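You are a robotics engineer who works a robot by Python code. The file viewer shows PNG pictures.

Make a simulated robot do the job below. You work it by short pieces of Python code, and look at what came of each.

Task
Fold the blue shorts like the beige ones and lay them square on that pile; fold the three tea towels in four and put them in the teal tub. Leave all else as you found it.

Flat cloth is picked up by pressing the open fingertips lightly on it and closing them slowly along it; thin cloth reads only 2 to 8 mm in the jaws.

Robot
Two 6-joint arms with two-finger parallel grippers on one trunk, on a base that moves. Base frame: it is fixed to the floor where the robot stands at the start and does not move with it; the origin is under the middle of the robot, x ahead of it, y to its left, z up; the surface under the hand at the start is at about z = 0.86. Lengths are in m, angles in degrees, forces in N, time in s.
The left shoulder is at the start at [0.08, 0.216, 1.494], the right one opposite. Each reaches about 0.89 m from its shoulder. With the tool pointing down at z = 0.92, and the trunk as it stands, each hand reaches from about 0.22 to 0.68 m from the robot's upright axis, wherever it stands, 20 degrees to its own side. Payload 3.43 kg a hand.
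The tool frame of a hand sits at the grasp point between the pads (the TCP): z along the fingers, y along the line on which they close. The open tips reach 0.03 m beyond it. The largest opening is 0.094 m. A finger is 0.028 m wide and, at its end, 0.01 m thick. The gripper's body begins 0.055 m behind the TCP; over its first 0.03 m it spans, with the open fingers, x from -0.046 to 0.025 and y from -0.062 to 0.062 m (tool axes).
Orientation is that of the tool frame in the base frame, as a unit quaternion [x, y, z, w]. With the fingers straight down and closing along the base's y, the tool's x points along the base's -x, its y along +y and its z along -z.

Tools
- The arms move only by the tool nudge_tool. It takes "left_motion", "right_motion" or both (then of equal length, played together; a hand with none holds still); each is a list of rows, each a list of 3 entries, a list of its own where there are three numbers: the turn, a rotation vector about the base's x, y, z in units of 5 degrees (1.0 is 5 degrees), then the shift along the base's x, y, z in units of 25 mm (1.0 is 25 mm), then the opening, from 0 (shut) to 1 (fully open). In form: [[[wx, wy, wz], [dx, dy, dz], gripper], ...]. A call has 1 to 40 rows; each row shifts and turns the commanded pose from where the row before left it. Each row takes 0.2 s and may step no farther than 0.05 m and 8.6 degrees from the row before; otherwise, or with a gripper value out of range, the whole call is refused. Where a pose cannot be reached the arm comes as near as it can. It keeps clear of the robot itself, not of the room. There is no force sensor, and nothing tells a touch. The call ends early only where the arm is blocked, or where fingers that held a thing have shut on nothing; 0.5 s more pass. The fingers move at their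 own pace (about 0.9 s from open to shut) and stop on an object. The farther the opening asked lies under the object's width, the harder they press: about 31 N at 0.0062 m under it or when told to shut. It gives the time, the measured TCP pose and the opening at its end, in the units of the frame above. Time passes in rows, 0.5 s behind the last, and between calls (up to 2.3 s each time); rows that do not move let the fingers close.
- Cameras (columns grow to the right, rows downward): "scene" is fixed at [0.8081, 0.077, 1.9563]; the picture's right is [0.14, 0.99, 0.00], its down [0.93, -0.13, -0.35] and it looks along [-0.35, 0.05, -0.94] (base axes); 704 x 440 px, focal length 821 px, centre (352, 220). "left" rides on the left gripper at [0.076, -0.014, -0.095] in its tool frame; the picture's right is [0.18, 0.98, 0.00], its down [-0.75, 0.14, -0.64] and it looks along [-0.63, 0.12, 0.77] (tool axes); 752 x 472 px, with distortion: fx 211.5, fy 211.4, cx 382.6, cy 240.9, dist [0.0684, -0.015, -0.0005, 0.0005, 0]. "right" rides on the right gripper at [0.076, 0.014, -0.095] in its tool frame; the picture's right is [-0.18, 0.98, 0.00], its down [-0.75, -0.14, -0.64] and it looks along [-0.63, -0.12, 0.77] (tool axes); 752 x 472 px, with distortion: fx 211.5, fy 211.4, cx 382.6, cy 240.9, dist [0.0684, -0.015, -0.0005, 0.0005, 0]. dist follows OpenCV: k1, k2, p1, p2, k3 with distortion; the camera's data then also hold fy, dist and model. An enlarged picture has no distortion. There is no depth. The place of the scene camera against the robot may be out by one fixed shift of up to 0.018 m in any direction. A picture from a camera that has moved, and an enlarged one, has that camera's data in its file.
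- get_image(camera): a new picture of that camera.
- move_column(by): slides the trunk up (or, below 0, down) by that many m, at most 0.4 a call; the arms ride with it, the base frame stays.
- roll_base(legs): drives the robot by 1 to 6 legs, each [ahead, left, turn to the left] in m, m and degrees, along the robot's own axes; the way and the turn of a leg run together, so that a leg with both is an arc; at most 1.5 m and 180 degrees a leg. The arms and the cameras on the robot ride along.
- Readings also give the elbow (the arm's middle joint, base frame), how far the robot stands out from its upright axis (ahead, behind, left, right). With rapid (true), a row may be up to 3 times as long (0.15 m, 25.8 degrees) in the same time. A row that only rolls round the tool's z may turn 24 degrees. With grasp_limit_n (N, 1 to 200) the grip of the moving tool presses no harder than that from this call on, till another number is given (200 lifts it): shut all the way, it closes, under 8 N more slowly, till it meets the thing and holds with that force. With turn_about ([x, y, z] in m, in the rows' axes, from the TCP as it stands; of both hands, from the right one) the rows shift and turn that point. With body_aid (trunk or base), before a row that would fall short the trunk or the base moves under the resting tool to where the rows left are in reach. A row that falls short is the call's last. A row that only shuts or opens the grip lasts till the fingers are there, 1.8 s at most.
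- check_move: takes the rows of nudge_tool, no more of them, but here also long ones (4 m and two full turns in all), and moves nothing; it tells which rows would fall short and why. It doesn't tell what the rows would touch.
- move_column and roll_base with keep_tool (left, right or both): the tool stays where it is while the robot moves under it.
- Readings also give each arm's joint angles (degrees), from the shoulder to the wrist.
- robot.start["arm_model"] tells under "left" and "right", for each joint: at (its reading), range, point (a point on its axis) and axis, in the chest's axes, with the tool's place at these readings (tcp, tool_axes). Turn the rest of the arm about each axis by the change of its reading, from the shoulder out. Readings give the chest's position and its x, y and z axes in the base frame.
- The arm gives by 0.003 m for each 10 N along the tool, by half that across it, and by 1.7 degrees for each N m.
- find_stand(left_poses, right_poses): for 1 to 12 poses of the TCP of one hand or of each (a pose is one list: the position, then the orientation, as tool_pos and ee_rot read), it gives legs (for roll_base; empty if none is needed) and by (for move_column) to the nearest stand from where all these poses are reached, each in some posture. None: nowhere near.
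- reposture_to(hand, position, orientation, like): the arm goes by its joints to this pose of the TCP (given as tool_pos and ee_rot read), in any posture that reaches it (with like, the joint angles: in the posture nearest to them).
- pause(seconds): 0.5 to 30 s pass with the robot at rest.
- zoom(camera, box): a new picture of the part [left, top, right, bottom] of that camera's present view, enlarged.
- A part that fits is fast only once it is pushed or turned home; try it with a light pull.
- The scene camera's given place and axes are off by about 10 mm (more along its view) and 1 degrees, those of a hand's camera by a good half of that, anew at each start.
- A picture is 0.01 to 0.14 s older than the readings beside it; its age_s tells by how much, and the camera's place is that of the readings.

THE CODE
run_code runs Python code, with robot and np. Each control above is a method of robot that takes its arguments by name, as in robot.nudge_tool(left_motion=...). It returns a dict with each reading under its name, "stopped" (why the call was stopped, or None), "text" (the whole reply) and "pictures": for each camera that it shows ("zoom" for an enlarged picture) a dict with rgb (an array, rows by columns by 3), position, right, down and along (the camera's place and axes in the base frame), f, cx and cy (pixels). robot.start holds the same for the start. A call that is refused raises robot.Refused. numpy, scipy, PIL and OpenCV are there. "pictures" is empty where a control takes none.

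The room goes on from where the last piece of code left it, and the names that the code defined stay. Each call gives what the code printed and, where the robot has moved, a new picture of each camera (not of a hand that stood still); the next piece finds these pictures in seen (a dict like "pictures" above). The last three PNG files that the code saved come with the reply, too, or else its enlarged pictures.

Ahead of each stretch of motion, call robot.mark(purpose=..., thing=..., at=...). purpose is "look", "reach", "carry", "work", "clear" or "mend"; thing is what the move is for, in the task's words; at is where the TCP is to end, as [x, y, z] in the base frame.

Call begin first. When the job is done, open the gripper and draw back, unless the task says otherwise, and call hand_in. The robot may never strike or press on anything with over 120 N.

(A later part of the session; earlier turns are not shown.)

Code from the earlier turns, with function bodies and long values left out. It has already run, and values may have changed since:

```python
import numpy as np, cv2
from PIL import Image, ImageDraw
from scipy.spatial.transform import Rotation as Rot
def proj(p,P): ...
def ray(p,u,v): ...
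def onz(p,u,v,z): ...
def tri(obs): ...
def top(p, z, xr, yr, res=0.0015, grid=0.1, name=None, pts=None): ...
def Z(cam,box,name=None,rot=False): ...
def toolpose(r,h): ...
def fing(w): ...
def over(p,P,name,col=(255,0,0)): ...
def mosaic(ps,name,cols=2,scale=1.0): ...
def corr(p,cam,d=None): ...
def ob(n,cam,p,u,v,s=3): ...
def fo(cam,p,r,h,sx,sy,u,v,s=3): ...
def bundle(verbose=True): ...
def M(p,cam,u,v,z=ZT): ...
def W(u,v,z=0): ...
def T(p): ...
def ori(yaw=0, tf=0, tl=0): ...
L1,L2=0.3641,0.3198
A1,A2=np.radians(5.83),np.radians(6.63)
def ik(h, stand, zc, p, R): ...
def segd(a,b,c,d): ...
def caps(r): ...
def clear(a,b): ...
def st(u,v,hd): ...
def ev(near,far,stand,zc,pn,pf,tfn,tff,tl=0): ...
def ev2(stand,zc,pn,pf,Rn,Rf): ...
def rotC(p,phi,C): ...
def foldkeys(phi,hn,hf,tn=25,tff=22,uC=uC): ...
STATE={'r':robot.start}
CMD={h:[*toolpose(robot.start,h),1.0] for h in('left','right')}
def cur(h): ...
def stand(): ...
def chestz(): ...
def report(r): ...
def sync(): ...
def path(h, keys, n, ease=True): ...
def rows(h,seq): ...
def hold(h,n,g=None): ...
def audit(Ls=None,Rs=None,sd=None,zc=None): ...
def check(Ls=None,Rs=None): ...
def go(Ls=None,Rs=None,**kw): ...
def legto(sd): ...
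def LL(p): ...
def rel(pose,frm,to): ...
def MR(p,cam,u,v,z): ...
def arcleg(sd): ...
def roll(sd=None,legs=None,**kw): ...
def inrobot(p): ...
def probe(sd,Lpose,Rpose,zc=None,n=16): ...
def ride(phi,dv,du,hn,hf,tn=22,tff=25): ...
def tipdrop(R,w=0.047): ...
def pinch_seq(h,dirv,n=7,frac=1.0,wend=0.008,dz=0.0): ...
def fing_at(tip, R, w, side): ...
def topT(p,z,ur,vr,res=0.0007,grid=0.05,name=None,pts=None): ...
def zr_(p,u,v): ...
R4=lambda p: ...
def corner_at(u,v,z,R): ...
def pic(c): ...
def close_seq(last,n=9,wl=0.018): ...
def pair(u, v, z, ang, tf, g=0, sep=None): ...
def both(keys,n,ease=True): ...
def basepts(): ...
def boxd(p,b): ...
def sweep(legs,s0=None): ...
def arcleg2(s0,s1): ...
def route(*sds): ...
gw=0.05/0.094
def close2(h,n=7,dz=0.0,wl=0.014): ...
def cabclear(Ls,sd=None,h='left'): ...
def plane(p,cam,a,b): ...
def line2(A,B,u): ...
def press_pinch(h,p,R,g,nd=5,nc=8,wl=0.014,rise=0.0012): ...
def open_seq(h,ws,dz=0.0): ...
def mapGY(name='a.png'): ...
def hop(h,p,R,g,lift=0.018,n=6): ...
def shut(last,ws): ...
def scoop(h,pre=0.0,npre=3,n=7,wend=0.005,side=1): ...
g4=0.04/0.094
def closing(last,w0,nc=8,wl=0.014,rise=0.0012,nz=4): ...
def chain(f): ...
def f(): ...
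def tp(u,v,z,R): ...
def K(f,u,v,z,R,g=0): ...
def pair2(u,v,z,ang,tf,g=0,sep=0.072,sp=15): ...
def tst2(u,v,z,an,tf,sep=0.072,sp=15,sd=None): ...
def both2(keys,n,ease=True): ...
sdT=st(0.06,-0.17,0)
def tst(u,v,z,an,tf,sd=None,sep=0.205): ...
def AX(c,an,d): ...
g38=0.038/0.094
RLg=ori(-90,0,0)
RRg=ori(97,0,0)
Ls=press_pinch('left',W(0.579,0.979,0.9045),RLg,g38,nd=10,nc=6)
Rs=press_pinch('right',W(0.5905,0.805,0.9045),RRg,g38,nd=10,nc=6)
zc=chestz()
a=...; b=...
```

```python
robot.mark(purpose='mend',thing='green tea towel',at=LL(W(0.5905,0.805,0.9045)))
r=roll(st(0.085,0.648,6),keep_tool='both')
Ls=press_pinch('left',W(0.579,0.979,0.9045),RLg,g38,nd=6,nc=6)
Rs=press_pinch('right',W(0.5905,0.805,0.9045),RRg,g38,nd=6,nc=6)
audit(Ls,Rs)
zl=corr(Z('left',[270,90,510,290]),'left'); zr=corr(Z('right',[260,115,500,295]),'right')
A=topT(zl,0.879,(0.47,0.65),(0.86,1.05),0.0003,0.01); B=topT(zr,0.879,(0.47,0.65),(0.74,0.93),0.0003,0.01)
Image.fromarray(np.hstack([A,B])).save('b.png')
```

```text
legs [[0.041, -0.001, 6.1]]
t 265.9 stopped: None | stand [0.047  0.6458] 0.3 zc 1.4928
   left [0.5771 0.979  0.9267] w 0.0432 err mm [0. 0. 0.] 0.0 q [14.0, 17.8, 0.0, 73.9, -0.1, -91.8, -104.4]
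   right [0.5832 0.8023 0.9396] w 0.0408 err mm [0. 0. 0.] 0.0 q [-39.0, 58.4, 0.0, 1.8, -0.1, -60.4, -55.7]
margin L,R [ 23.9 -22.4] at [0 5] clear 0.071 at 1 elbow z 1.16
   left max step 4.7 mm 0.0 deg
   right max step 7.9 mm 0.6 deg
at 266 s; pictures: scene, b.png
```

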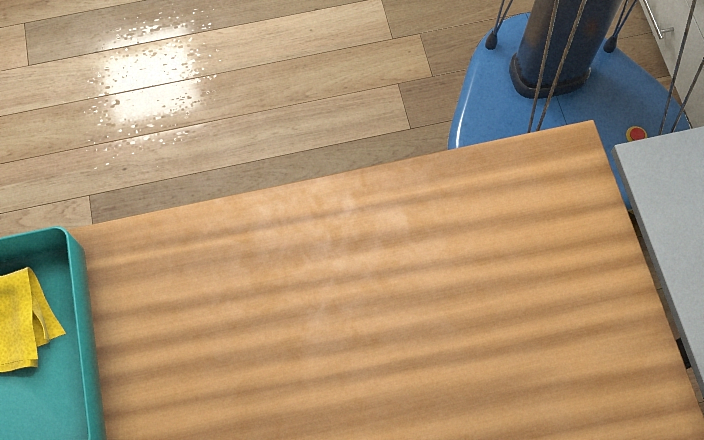

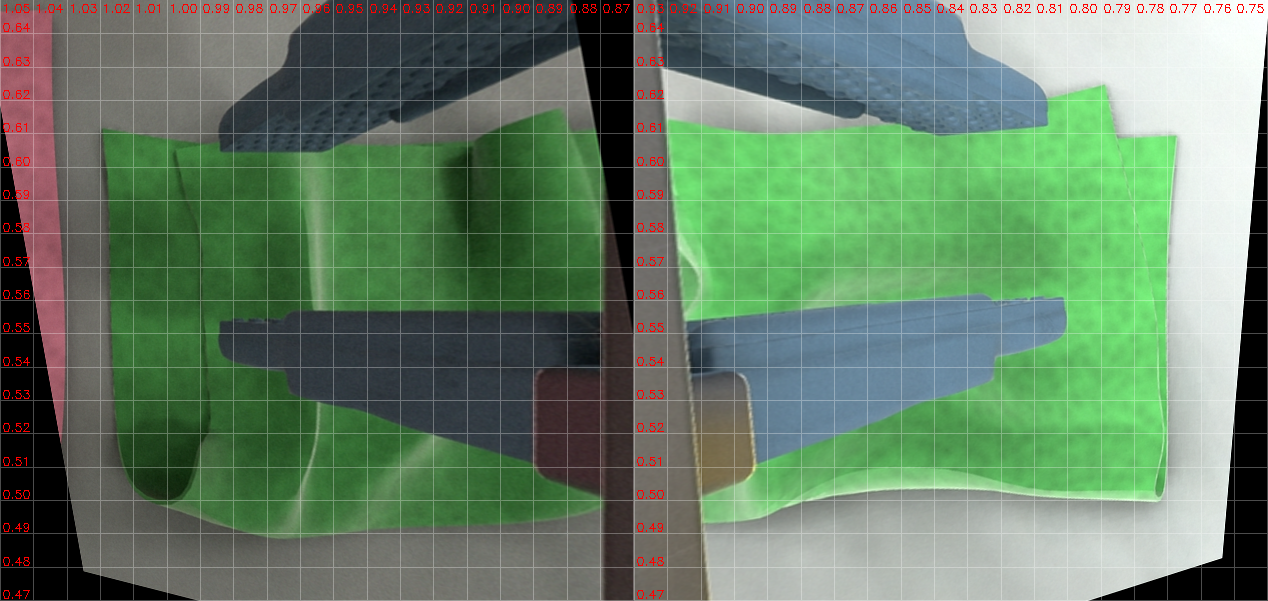

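```python
print(STATE['r']['text'][:300])
Rs=path('right',[(1,W(0.558,0.752,0.945),ori(91.3,0,0),g38)],4)
audit(None,Rs); check(None,Rs)
robot.mark(purpose='mend',thing='green tea towel',at=LL(W(0.5905,0.805,0.945)))
r=go(None,Rs)
r=roll(st(0.085,0.648,6),keep_tool='left')
Ls=press_pinch('left',W(0.579,0.979,0.9045),RLg,g38,nd=6,nc=6)
Rs=press_pinch('right',W(0.5905,0.805,0.9045),RRg,g38,nd=6,nc=6)
audit(Ls,Rs)
zl=corr(Z('left',[270,90,510,290]),'left'); zr=corr(Z('right',[260,115,500,295]),'right')
A=topT(zl,0.879,(0.47,0.65),(0.86,1.05),0.0003,0.01); B=topT(zr,0.879,(0.47,0.65),(0.74,0.93),0.0003,0.01)
Image.fromarray(np.hstack([A,B])).save('b.png')
```

```text
time: 265.9
left_tool_pos: [0.4788, 1.0306, 0.9267]
left_ee_rot: [0.672, 0.741, 0.0, -0.001]
left_grip_width: 0.0432
left_joint angles: [14.0, 17.8, 0.0, 73.9, -0.1, -91.8, -104.4]
left_elbow: [0.18, 0.921, 1.159]
right_tool_pos: [0.5021, 0.8554, 0.9396]
right_ee_rot: [0.771, -0.637, 0.001, 0.002]
r
margin L,R [23.4  6.8] at [0 0] clear 0.08 at 0 elbow z 1.16
   right max step 16.8 mm 1.2 deg
right hand would fall short: row 1, 2, 3, 4 (row 1: joint 3 at its end (1 is at the shoulder); short by 0.011 m and 1.0 degrees; another posture of the arm reaches the last pose; with body_aid the robot looks for a place from which the rows are in reach)
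t 266.4 stopped: None | stand [0.047  0.6458] 0.3 zc 1.4928
   left [0.5776 0.9794 0.9262] w 0.0432 err mm [ 0.5  0.5 -0.5] 0.1 q [14.0, 17.8, 0.0, 73.9, -0.1, -91.8, -104.4]
   right [0.5837 0.8019 0.9389] w 0.0408 err mm [20.7 52.1 -6.1] 4.0 q [-38.9, 58.5, 0.0, 1.4, -0.1, -60.1, -55.8]
legs [[0.038, 0.0, 5.7]]
t 268.1 stopped: None | stand [0.0868 0.6474] 5.9 zc 1.4928
   left [0.5777 0.9792 0.9264] w 0.0432 err mm [0. 0. 0.] 0.0 q [7.6, 14.6, 0.0, 78.5, -0.3, -93.0, -103.4]
   right [0.6036 0.8565 0.9391] w 0.0408 err mm [0. 0. 0.] 0.0 q [-38.9, 58.5, 0.0, 1.4, -0.1, -60.1, -55.8]
margin L,R [22.4  5.5] at [0 0] clear 0.038 at 0 elbow z 1.152
   left max step 4.6 mm 0.1 deg
   right max step 19.8 mm 1.4 deg
at 268 s; pictures: scene, right, b.png
```

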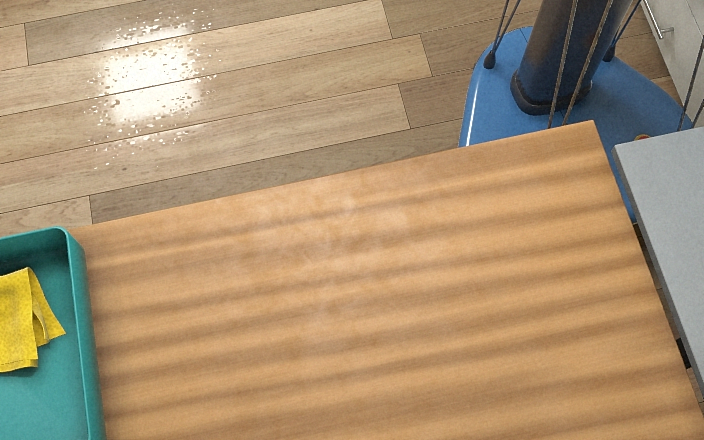

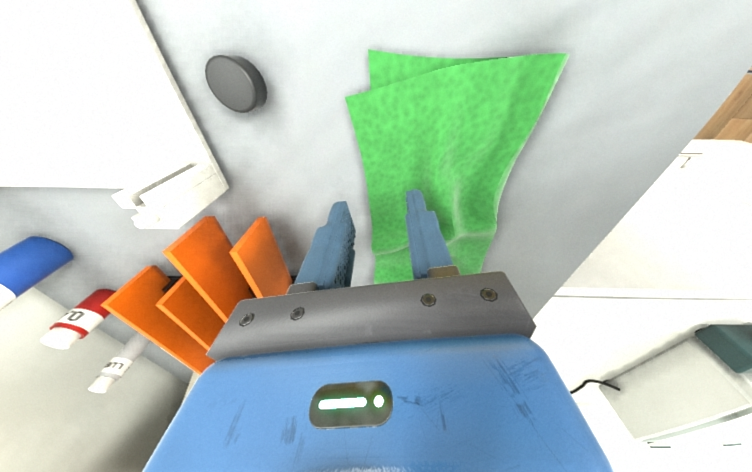

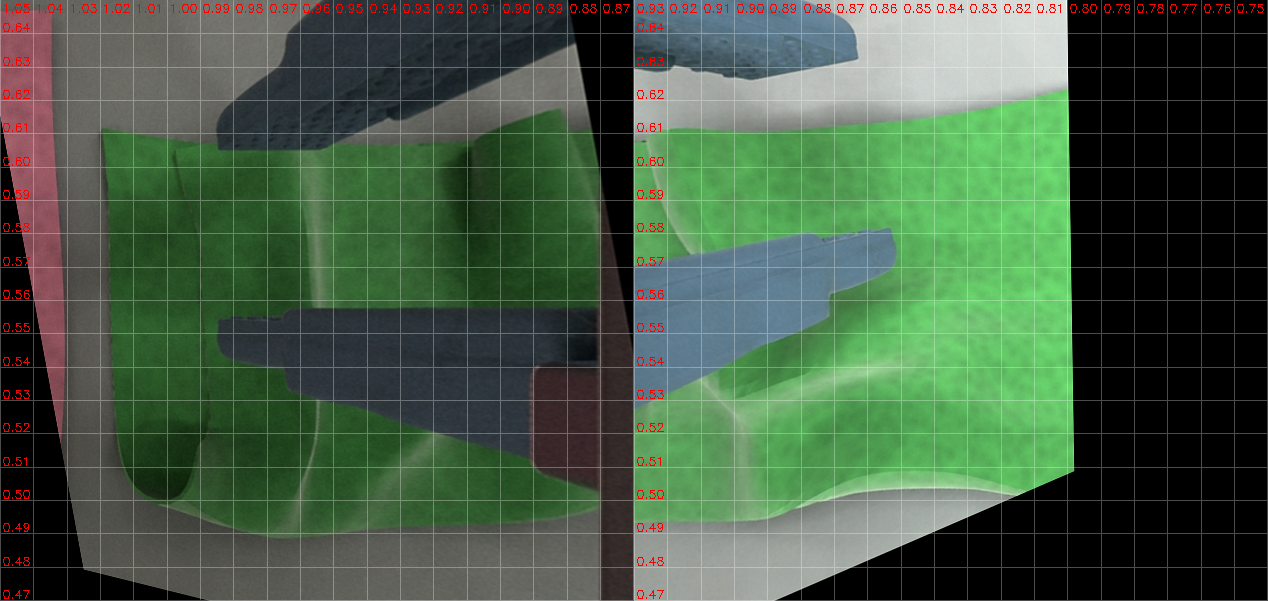

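```python
AM=robot.start['arm_model']; print({k:(v if k!='joints' else None) for k,v in AM['right'].items()} if isinstance(AM['right'],dict) else AM['right'])
print(AM['right'])
print([k for k in STATE['r'].keys()])
print(np.degrees([A1,A2]),L1,L2)
```

```text
{'at': [-18.02, 6.71, 0.0, 103.49, 0.02, -110.22, 18.02], 'range': [[-107.0, 107.0], [-66.0, 124.0], [0.0, 0.0], [2.0, 147.0], [-164.0, 164.0], [-115.0, 115.0], [-172.0, 172.0]], 'point': [[0.0797, -0.2157, 0.1021], [0.0797, -0.2157, 0.0002], [0.0918, -0.2118, -0.1078], [0.155, -0.1912, -0.3554], [0.2578, -0.1578, -0.355], [0.4505, -0.0951, -0.2804], [0.4505, -0.0951, -0.3504]], 'axis': [[0.0002, 0.0001, -1.0], [0.3093, -0.951, 0.0], [0.0, 0.0, 0.0], [0.3093, -0.951, 0.0], [0.8924, 0.2903, 0.3455], [0.3094, -0.9509, -0.0003], [-0.0001, 0.0003, -1.0]], 'slides': [False, False, False, False, False, False, False], 'tcp': [0.4505, -0.095, -0.4854], 'tool_axes': [[-1.0, 0.0, 0.0001], [0.0, 1.0, 0.0003], [-0.0001, 0.0003, -1.0]]}
{'at': [-18.02, 6.71, 0.0, 103.49, 0.02, -110.22, 18.02], 'range': [[-107.0, 107.0], [-66.0, 124.0], [0.0, 0.0], [2.0, 147.0], [-164.0, 164.0], [-115.0, 115.0], [-172.0, 172.0]], 'point': [[0.0797, -0.2157, 0.1021], [0.0797, -0.2157, 0.0002], [0.0918, -0.2118, -0.1078], [0.155, -0.1912, -0.3554], [0.2578, -0.1578, -0.355], [0.4505, -0.0951, -0.2804], [0.4505, -0.0951, -0.3504]], 'axis': [[0.0002, 0.0001, -1.0], [0.3093, -0.951, 0.0], [0.0, 0.0, 0.0], [0.3093, -0.951, 0.0], [0.8924, 0.2903, 0.3455], [0.3094, -0.9509, -0.0003], [-0.0001, 0.0003, -1.0]], 'slides': [False, False, False, False, False, False, False], 'tcp': [0.4505, -0.095, -0.4854], 'tool_axes': [[-1.0, 0.0, 0.0001], [0.0, 1.0, 0.0003], [-0.0001, 0.0003, -1.0]]}
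['stopped', 'text', 'time', 'left_tool_pos', 'left_ee_rot', 'left_grip_width', 'left_joint angles', 'left_elbow', 'right_tool_pos', 'right_ee_rot', 'right_grip_width', 'right_joint angles', 'right_elbow', 'trunk travel left (down, up)', 'robot x, y, heading', 'stands out', 'chest position', 'chest axes', 'pictures']
[5.83 6.63] 0.3641 0.3198
at 268 s; pictures: none, as the robot has not moved
```

```python
def fk(h,q):
    M=AM[h]; R=Rot.identity(); t=np.zeros(3)
    for i in range(7):
        ax=np.array(M['axis'][i],float)
        if np.linalg.norm(ax)<0.5: continue
        Ri=Rot.from_rotvec(ax/np.linalg.norm(ax)*np.radians(q[i]-M['at'][i])); p=np.array(M['point'][i])
        t=t+R.apply(p-Ri.apply(p)); R=R*Ri
    r=STATE['r']; C=Rot.from_matrix(np.array(r['chest axes']).T)
    return np.array(r['chest position'])+C.apply(R.apply(M['tcp'])+t), C*R*Rot.from_matrix(np.array(M['tool_axes']).T)
q0=np.array(STATE['r']['right_joint angles']); print(T(fk('right',q0)[0]))
pt=W(0.5905,0.805,0.94); q1=ik('right',stand(),chestz(),pt,RRg)['q']; print(q1.round(1))
for s in np.linspace(0,1,7): 
    p,R=fk('right',q0+(q1-q0)*s); print(round(s,2),T(p),T(p+R.apply([0,0,0.03])))
```

```text
[0.6032 0.8563 0.9392]
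[-36.2  33.2   0.   51.7  -0.  -84.9 -54.9]
0.0 [0.6032 0.8563 0.9392] [0.6032 0.8562 0.9092]
0.17 [0.607  0.8537 0.9346] [0.607  0.8536 0.9046]
0.33 [0.6085 0.8489 0.9319] [0.6085 0.8488 0.9019]
0.5 [0.6077 0.8419 0.9311] [0.6077 0.8419 0.9011]
0.67 [0.6046 0.8329 0.9322] [0.6046 0.8329 0.9022]
0.83 [0.5991 0.8219 0.9353] [0.5991 0.8219 0.9053]
1.0 [0.5912 0.8089 0.9402] [0.5912 0.809  0.9102]
at 268 s; pictures: none, as the robot has not moved
```

```python
robot.mark(purpose='mend',thing='green tea towel',at=LL(pt))
r=robot.reposture_to(hand='right',position=LL(pt),orientation=[float(x) for x in RRg.as_quat()],like=[float(x) for x in q1])
STATE['r']=r; sync(); report(r)
CMD['left'][2]=CMD['right'][2]=0.042/0.094
Ls=press_pinch('left',W(0.579,0.979,0.9045),RLg,g38,nd=6,nc=6)
Rs=press_pinch('right',W(0.5905,0.805,0.9045),RRg,g38,nd=6,nc=6)
audit(Ls,Rs); check(Ls,Rs)
zl=corr(Z('left',[270,90,510,290]),'left'); zr=corr(Z('right',[260,115,500,295]),'right')
A=topT(zl,0.879,(0.47,0.65),(0.86,1.05),0.0003,0.01); B=topT(zr,0.879,(0.47,0.65),(0.74,0.93),0.0003,0.01)
Image.fromarray(np.hstack([A,B])).save('b.png')
```

```text
t 270.2 stopped: None | stand [0.0868 0.6474] 5.9 zc 1.493
   left [0.578  0.9794 0.9264] w 0.0432 err mm [0. 0. 0.] 0.0 q [7.6, 14.6, 0.0, 78.4, -0.3, -93.0, -103.4]
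   right [0.5912 0.8053 0.9402] w 0.0408 err mm [0. 0. 0.] 0.0 q [-36.0, 32.5, 0.0, 53.0, 0.0, -85.5, -55.1]
margin L,R [22.5 15. ] at [0 5] clear 0.072 at 0 elbow z 1.153
   left max step 4.6 mm 0.1 deg
   right max step 7.8 mm 0.1 deg
every row is in reach
at 270 s; pictures: scene, right, b.png
```

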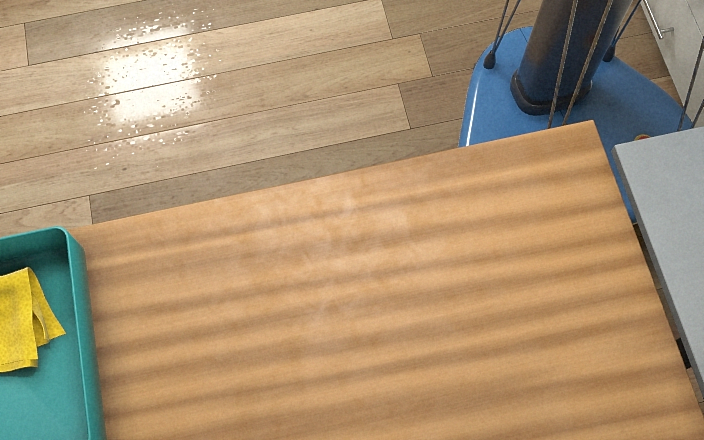

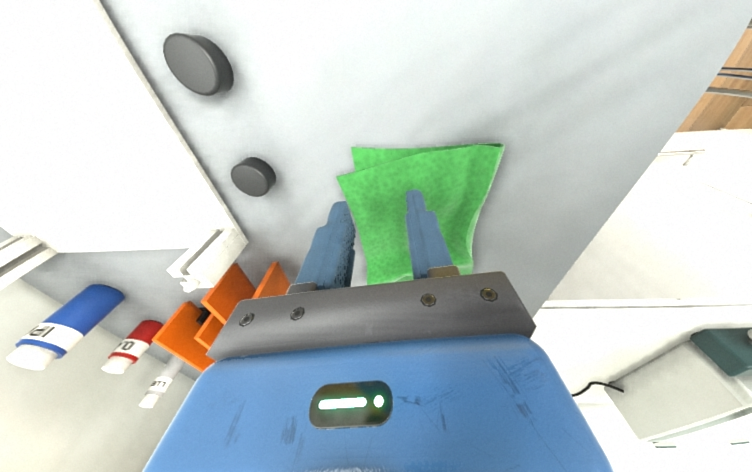

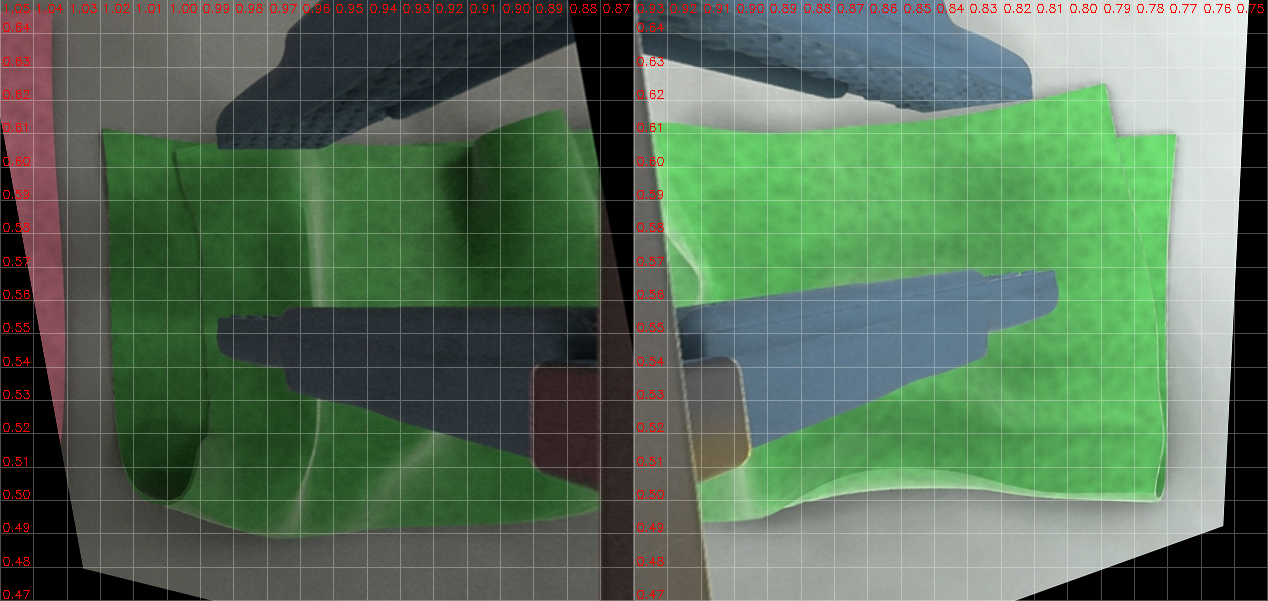

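```python
def sgo(Ls=None,Rs=None,**kw):
    k={}
    if Ls: k['left_motion']=rows('left',Ls)
    if Rs: k['right_motion']=rows('right',Rs)
    t=robot.check_move(**k)['text']
    if 'every row is in reach' not in t: raise RuntimeError(t[:600])
    return go(Ls,Rs,**kw)
robot.mark(purpose='reach',thing='green tea towel',at=LL(Ls[-1][0]))
r=sgo(Ls,Rs)
a=Z('left',[230,90,550,290]); b=Z('right',[230,90,550,290]); mosaic([a,b],'a.png')
```

```text
t 275.1 stopped: None | stand [0.0868 0.6474] 5.9 zc 1.4929
   left [0.5791 0.9793 0.9075] w 0.0026 err mm [0.1 0.3 1.8] 0.3 q [7.7, 15.0, 0.0, 74.3, 0.0, -89.2, -103.9]
   right [0.5903 0.8055 0.9076] w 0.0026 err mm [-0.2  0.5  1.9] 0.5 q [-36.1, 34.5, 0.0, 43.5, -0.1, -77.6, -54.5]
at 275 s; pictures: scene, right, left, a.png
```

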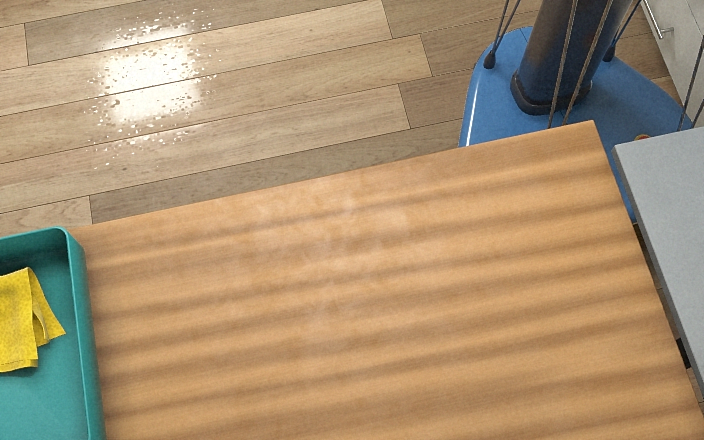

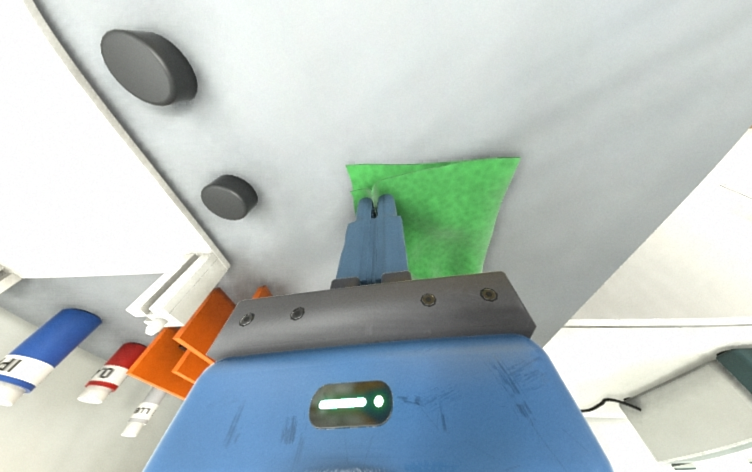

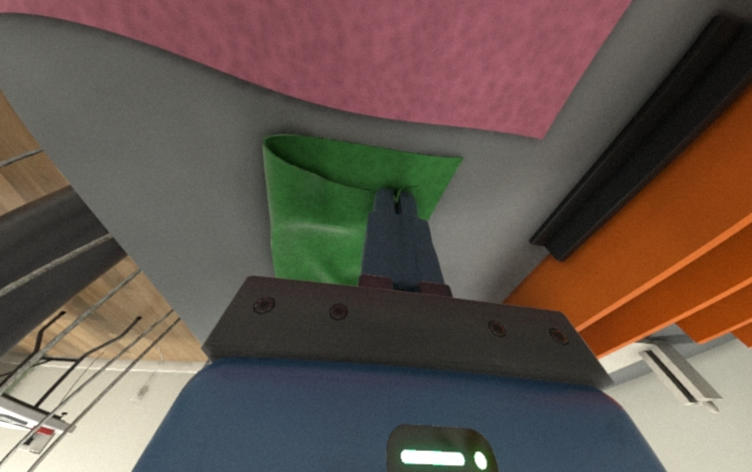

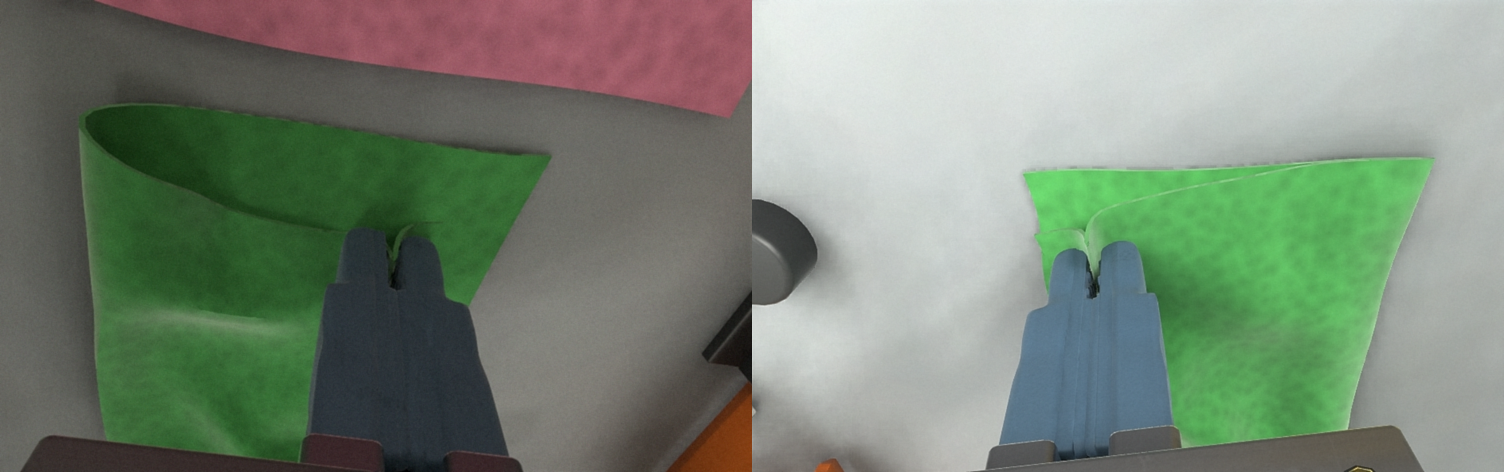

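```python
SEP=0.203
Ls,Rs=both([(0.3,0.555,0.893,0.955,2,3,0,0.198),(0.65,0.545,0.89,1.05,6,16,0,0.203),(1,0.565,0.88,1.14,12,29,0,0.203)],18)
audit(Ls,Rs)
robot.mark(purpose='carry',thing='green tea towel',at=LL(Ls[-1][0]))
r=sgo(Ls,Rs)
```

```text
margin L,R [5.9 8.7] at [17 14] clear 0.075 at 0 elbow z 1.133
   left max step 19.6 mm 3.2 deg
   right max step 18.9 mm 3.2 deg
t 279.1 stopped: None | stand [0.0869 0.6474] 5.9 zc 1.493
   left [0.5296 0.9758 1.166 ] w 0.0026 err mm [ 0.  -0.5 -0.2] 0.2 q [9.9, 3.5, 0.0, 134.6, 2.0, -109.0, -93.1]
   right [0.5711 0.778  1.1662] w 0.0026 err mm [-0.8  0.2 -0. ] 0.4 q [-41.8, 19.9, 0.0, 111.1, -17.2, -106.0, -62.2]
at 279 s; pictures: scene, right, left
```

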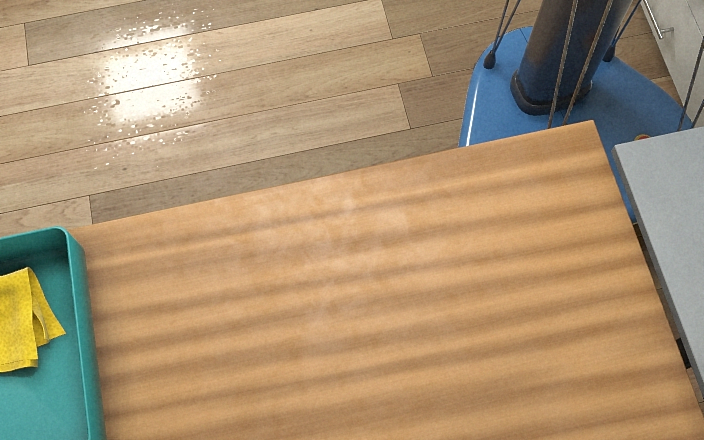

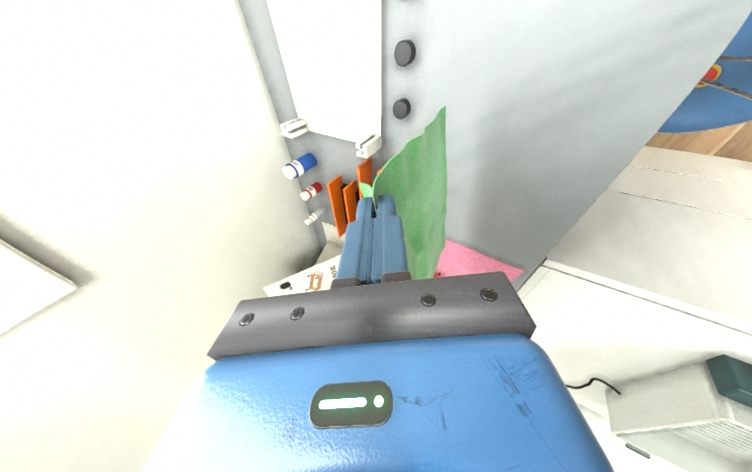

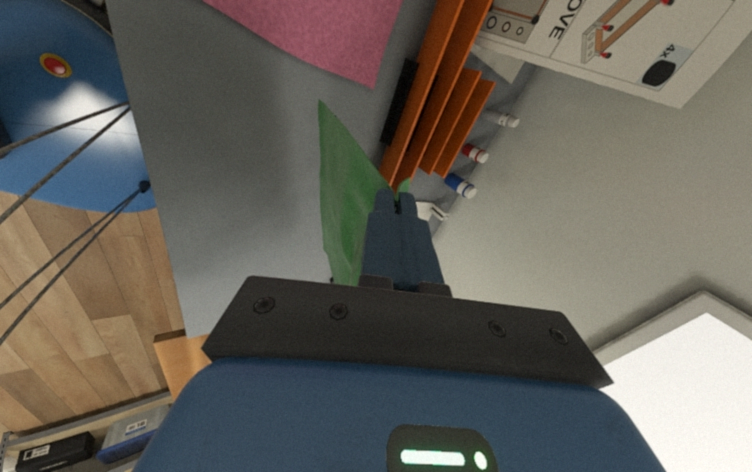

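```python
sdT=st(0.06,-0.12,0); c=(0.52,-0.01); an=45
print('carry',tst(*AX(c,an,0.12),1.10,an,29,sdT),'mid',tst(*AX(c,an,0.04),1.0,an,28,sdT),'laid',tst(*AX(c,an,-0.075),0.872,an,38,sdT),'brush',tst(*AX(c,an,-0.155),0.885,an,0,sdT))
print('ridge',tst(*c,0.86,an,0,sdT),'top',tst(*AX(c,an,0.05),0.985,an,3,sdT),'fold2',tst2(*c,0.862,an-90,0,0.074,13,sdT))
print('tub',tst2(0.69,-0.415,1.06,0,12,0.074,13,sdT),tst2(0.6,-0.3,1.07,0,14,0.074,13,sdT),tst2(0.53,-0.415,0.88,0,28,0.074,13,sdT),tst2(0.42,-0.415,0.90,0,14,0.074,13,sdT))
lg=route(sdT); sw=sweep(lg); print(lg,sw)
if min(sw.values())>0.03:
    robot.mark(purpose='carry',thing='green tea towel',at=LL(W(0.55,0.15,1.166)))
    r=roll(legs=lg)
```

```text
carry (6.4, 27.9, 0.099) mid (18.8, 35.6, 0.096) laid (27.2, 46.6, 0.084) brush (21.4, 20.6, 0.09)
ridge (24.5, 21.7, 0.099) top (4.2, 20.4, 0.099) fold2 (21.4, 40.4, 0.023)
tub (-20.4, 11.5, 0.023) (18.9, 4.8, 0.023) (22.4, 42.7, 0.023) (43.5, 23.2, 0.023)
[[-0.06637899064867492, -0.7653479887857076, -5.9]] {'legR': 0.13, 'legL': 0.018, 'cab': 0.099}
at 279 s; pictures: none, as the robot has not moved
```

```python
for s_,c in(((0.07,-0.15,0),(0.52,-0.025)),((0.085,-0.15,0),(0.53,-0.025)),((0.085,-0.17,0),(0.53,-0.035))):
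    sdT=st(*s_); print(s_,c)
    print(' carry',tst(*AX(c,an,0.12),1.10,an,29,sdT),'laid',tst(*AX(c,an,-0.075),0.872,an,38,sdT),'brush',tst(*AX(c,an,-0.155),0.885,an,0,sdT))
    print(' ridge',tst(*c,0.86,an,0,sdT),'top',tst(*AX(c,an,0.05),0.985,an,3,sdT),'fold2',tst2(*c,0.862,an-90,0,0.074,13,sdT))
    print(' tub',tst2(0.69,-0.415,1.04,0,18,0.074,13,sdT),tst2(0.63,-0.415,0.98,0,18,0.074,13,sdT),tst2(0.53,-0.415,0.88,0,28,0.074,13,sdT))
    print(sweep(route(st(0.055,0.50,0),st(0.055,0.0,0),sdT)),sweep(route(st(0.05,0.40,0),sdT)))
```

```text
(0.07, -0.15, 0) (0.52, -0.025)
 carry (7.0, 28.0, 0.1) laid (28.0, 50.6, 0.089) brush (22.1, 20.6, 0.094)
 ridge (24.5, 22.2, 0.1) top (4.1, 20.4, 0.1) fold2 (20.2, 40.6, 0.023)
 tub (21.2, 17.7, 0.023) (29.6, 22.5, 0.023) (33.7, 44.4, 0.023)
{'legR': 0.103, 'legL': 0.044, 'cab': 0.084} {'legR': 0.103, 'legL': 0.034, 'cab': 0.086}
(0.085, -0.15, 0) (0.53, -0.025)
 carry (6.9, 27.5, 0.1) laid (27.5, 51.0, 0.089) brush (22.2, 20.4, 0.094)
 ridge (24.6, 24.0, 0.1) top (4.1, 19.7, 0.1) fold2 (19.9, 40.4, 0.023)
 tub (26.9, 16.3, 0.023) (33.9, 21.5, 0.023) (36.4, 43.9, 0.023)
{'legR': 0.092, 'legL': 0.044, 'cab': 0.084} {'legR': 0.092, 'legL': 0.034, 'cab': 0.086}
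(0.085, -0.17, 0) (0.53, -0.035)
 carry (7.4, 28.2, 0.101) laid (28.8, 53.1, 0.092) brush (22.5, 20.5, 0.096)
 ridge (24.6, 21.7, 0.101) top (4.2, 20.5, 0.101) fold2 (19.7, 40.7, 0.023)
 tub (32.5, 16.5, 0.023) (38.8, 22.0, 0.023) (41.2, 45.5, 0.023)
{'legR': 0.08, 'legL': 0.044, 'cab': 0.084} {'legR': 0.08, 'legL': 0.034, 'cab': 0.086}
at 279 s; pictures: none, as the robot has not moved
```

```python
sdT=st(0.075,-0.15,0); c=(0.53,-0.025)
lg=route(st(0.045,0.42,0),sdT); sw=sweep(lg); print(lg,sw)
if min(sw.values())>0.035:
    robot.mark(purpose='carry',thing='green tea towel',at=LL(W(0.55,0.13,1.166)))
    r=roll(legs=lg)
```

```text
[[-0.05356263865585298, -0.2250529328995767, -5.9], [0.029999999999999992, -0.5700000000000001, 0.0]] {'legR': 0.099, 'legL': 0.038, 'cab': 0.086}
legs [[-0.054, -0.225, -5.9], [0.03, -0.57, 0.0]]
t 285.4 stopped: None | stand [ 0.0789 -0.1489] 0.4 zc 1.493
   left [0.5512 0.1332 1.1658] w 0.0026 err mm [0. 0. 0.] 0.0 q [10.0, 3.5, 0.0, 134.6, 2.1, -109.1, -93.2]
   right [ 0.5723 -0.0684  1.1654] w 0.0026 err mm [0. 0. 0.] 0.0 q [-41.8, 19.8, 0.0, 111.1, -17.2, -105.9, -62.2]
at 286 s; pictures: scene, right, left
```

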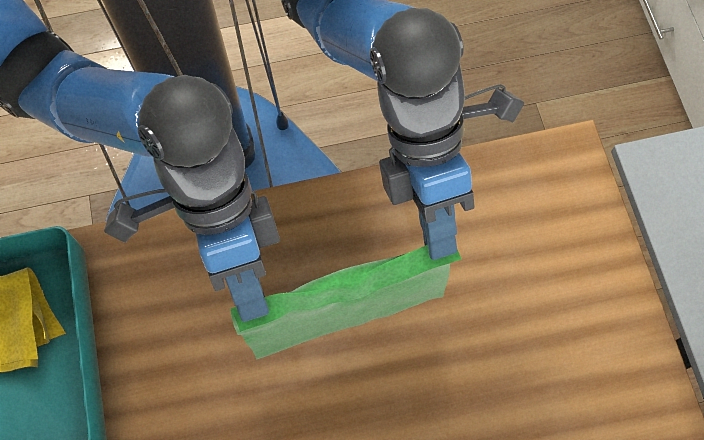

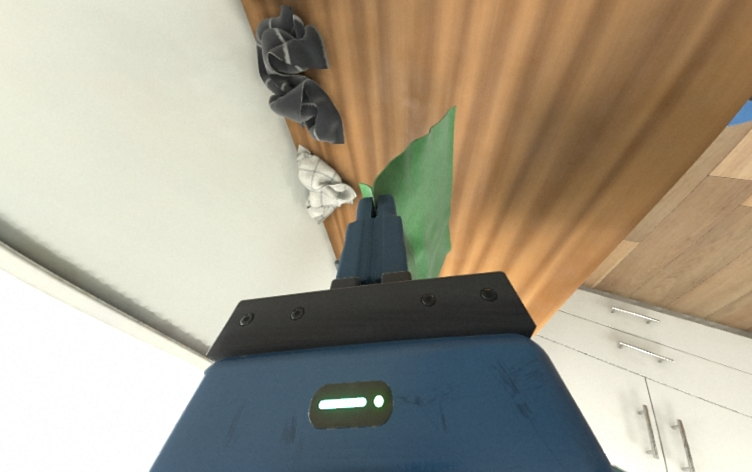

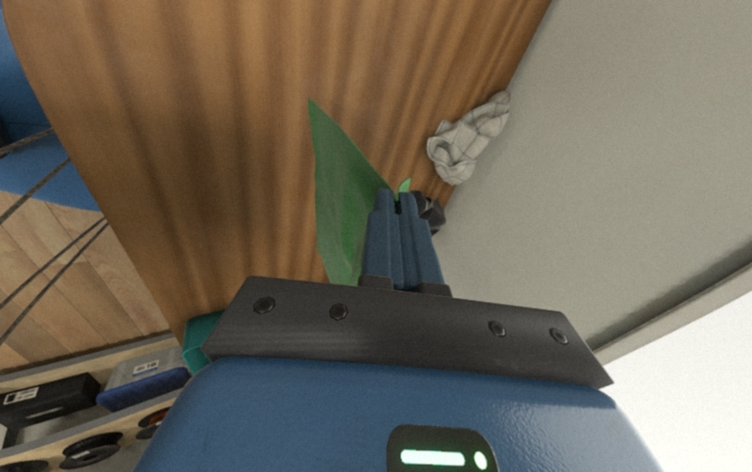

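```python
an=45
Ls,Rs=both([(0.27,*AX(c,an,0.16),1.10,41,30),(0.38,*AX(c,an,0.15),1.06,45,30),(0.7,*AX(c,an,0.045),0.955,45,33),(1,*AX(c,an,-0.05),0.872,45,38)],30)
audit(Ls,Rs)
robot.mark(purpose='carry',thing='green tea towel',at=LL(Ls[-1][0]))
r=sgo(Ls,Rs)
ps=corr(pic('scene'),'scene')
topT(ps,0.864,(0.34,0.74),(-0.28,0.20),0.0006,0.05,'a.png')
a=Z('left',[330,120,490,230]); b=Z('right',[290,130,450,240]); mosaic([a,b],'b.png')
```

```text
margin L,R [ 6.4 11.3] at [0 0] clear 0.089 at 29 elbow z 1.129
   left max step 20.6 mm 4.4 deg
   right max step 22.1 mm 4.4 deg
t 292.6 stopped: None | stand [ 0.079  -0.1491] 0.4 zc 1.493
   left [ 0.4101 -0.0025  0.8956] w 0.0026 err mm [ 0.4 -0.9 -0. ] 0.4 q [-44.5, -18.7, 0.0, 100.9, -38.0, -83.4, 4.1]
   right [ 0.553  -0.1468  0.8954] w 0.0026 err mm [-0.2 -1.6 -0.2] 0.3 q [-22.3, -2.9, 0.0, 86.5, 18.4, -49.3, -120.2]
at 293 s; pictures: scene, right, left, a.png, b.png
```

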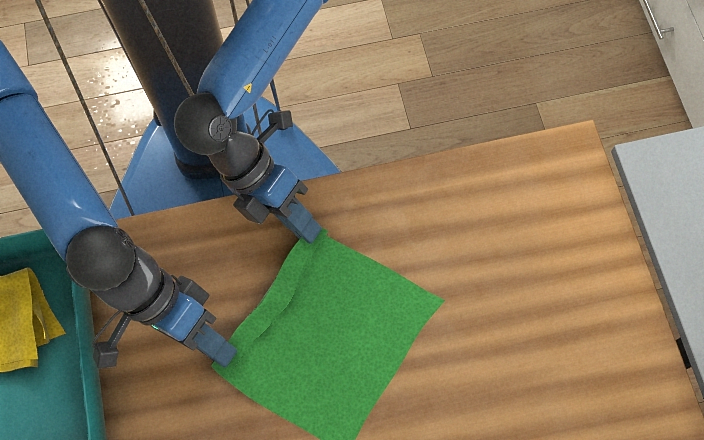

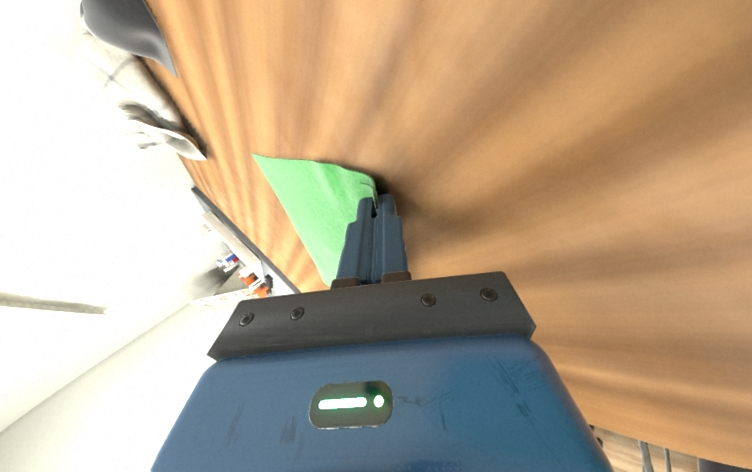

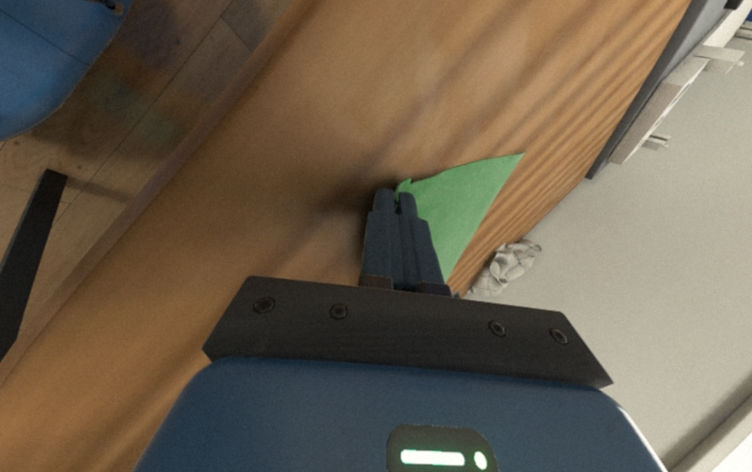

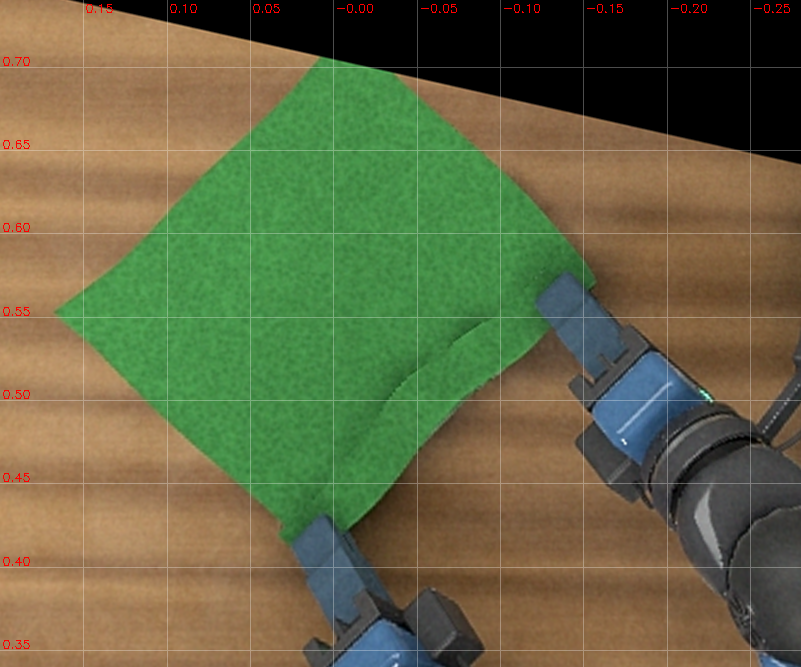

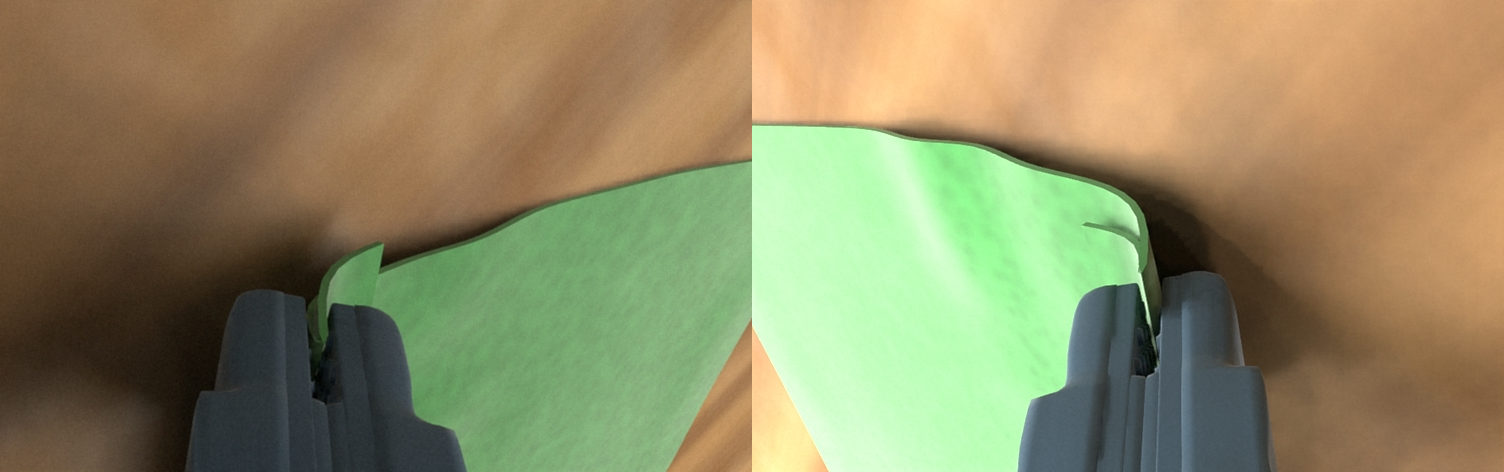

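```python
d0=-0.05
Ls,Rs=both([(0.14,*AX(c,an,d0),0.875,an,32,0.022/0.094),(0.42,*AX(c,an,d0+0.001),0.869,an,6,g4),(0.52,*AX(c,an,d0-0.004),0.8642,an,0,g4),(0.86,*AX(c,an,d0-0.07),0.8642,an,0,g4),(1,*AX(c,an,d0-0.076),0.888,an,0,g4)],18,False)
audit(Ls,Rs)
robot.mark(purpose='work',thing='green tea towel',at=LL(Ls[-1][0]))
r=sgo(Ls,Rs)
ps=corr(pic('scene'),'scene')
topT(ps,0.8625,(0.33,0.73),(-0.25,0.20),0.0005,0.05,'a.png')
```

```text
margin L,R [21.1 20.8] at [17 17] clear 0.09 at 0 elbow z 1.13
   left max step 14.8 mm 5.9 deg
   right max step 14.8 mm 5.9 deg
t 296.7 stopped: None | stand [ 0.079  -0.1491] 0.4 zc 1.493
   left [ 0.369  -0.0442  0.9175] w 0.0406 err mm [ 0.1 -1.9 -0.5] 0.4 q [-28.5, -18.5, 0.0, 112.5, -0.3, -94.1, -16.5]
   right [ 0.512  -0.1878  0.9185] w 0.0408 err mm [-0.5 -1.9  0.5] 0.2 q [-26.3, 5.9, 0.0, 88.4, -0.1, -94.4, -108.5]
at 297 s; pictures: scene, right, left, a.png
```

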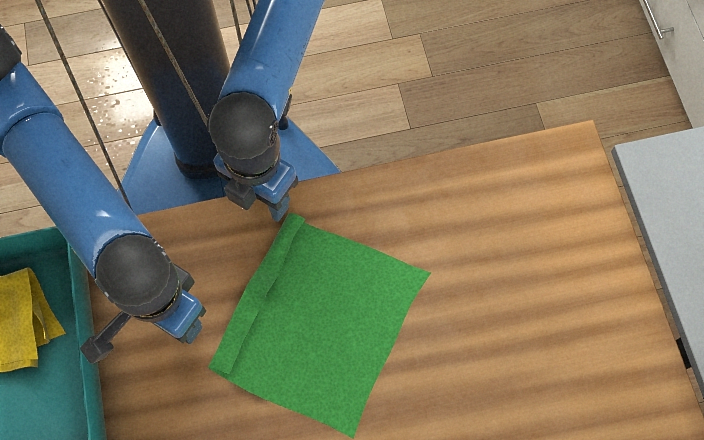

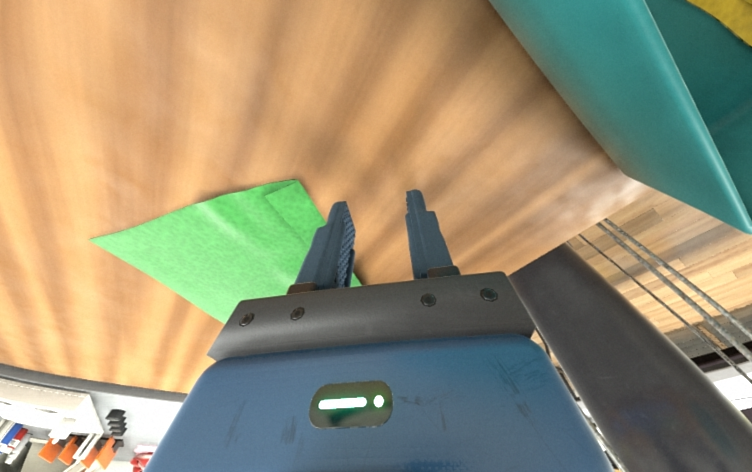

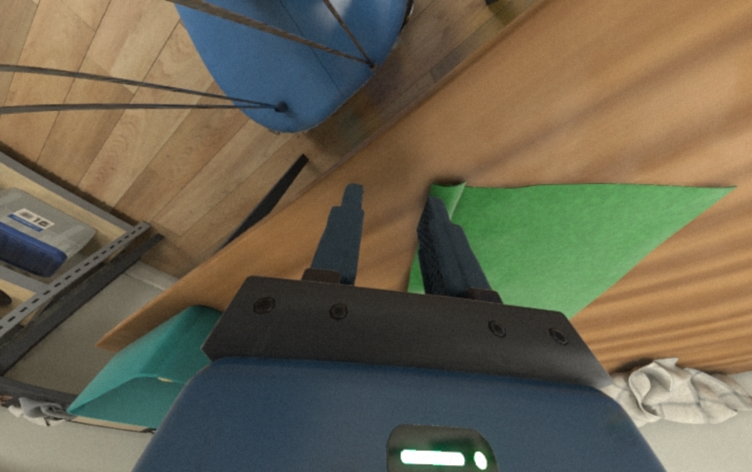

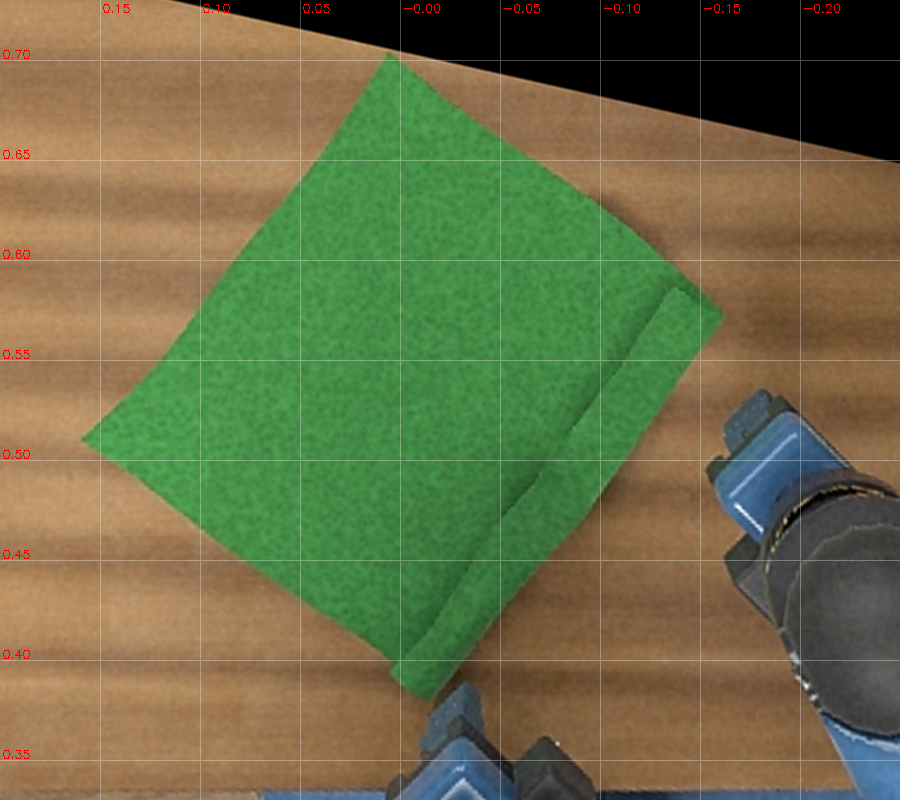

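```python
SEP=0.198; c=(0.532,-0.015); an=51.5
Ls,Rs=both([(0.55,*AX(c,an,-0.02),0.894,an,0,gw),(0.82,*c,0.872,an,0,gw),(1,*c,0.8588,an,0,gw)],11)
Ls+=closing(Ls[-1],0.05); Rs+=closing(Rs[-1],0.05)
audit(Ls,Rs)
robot.mark(purpose='reach',thing='green tea towel',at=LL(Ls[-1][0]))
r=sgo(Ls,Rs)
a=Z('left',[190,90,590,290]); b=Z('right',[190,90,590,290]); mosaic([a,b],'a.png')
```

```text
margin L,R [18.6 13.6] at [ 5 10] clear 0.088 at 4 elbow z 1.129
   left max step 20.3 mm 1.5 deg
   right max step 25.3 mm 1.5 deg
t 303.8 stopped: None | stand [ 0.079  -0.1491] 0.4 zc 1.493
   left [0.4548 0.0448 0.8916] w 0.0023 err mm [ 0.5 -1.8  1.6] 0.2 q [-4.8, -8.9, 0.0, 99.6, -0.2, -90.9, -33.9]
   right [ 0.6098 -0.0782  0.8916] w 0.0026 err mm [ 0.5 -1.5  1.6] 0.4 q [-32.2, 34.6, 0.0, 40.0, -0.3, -74.6, -108.8]
at 304 s; pictures: scene, right, left, a.png
```

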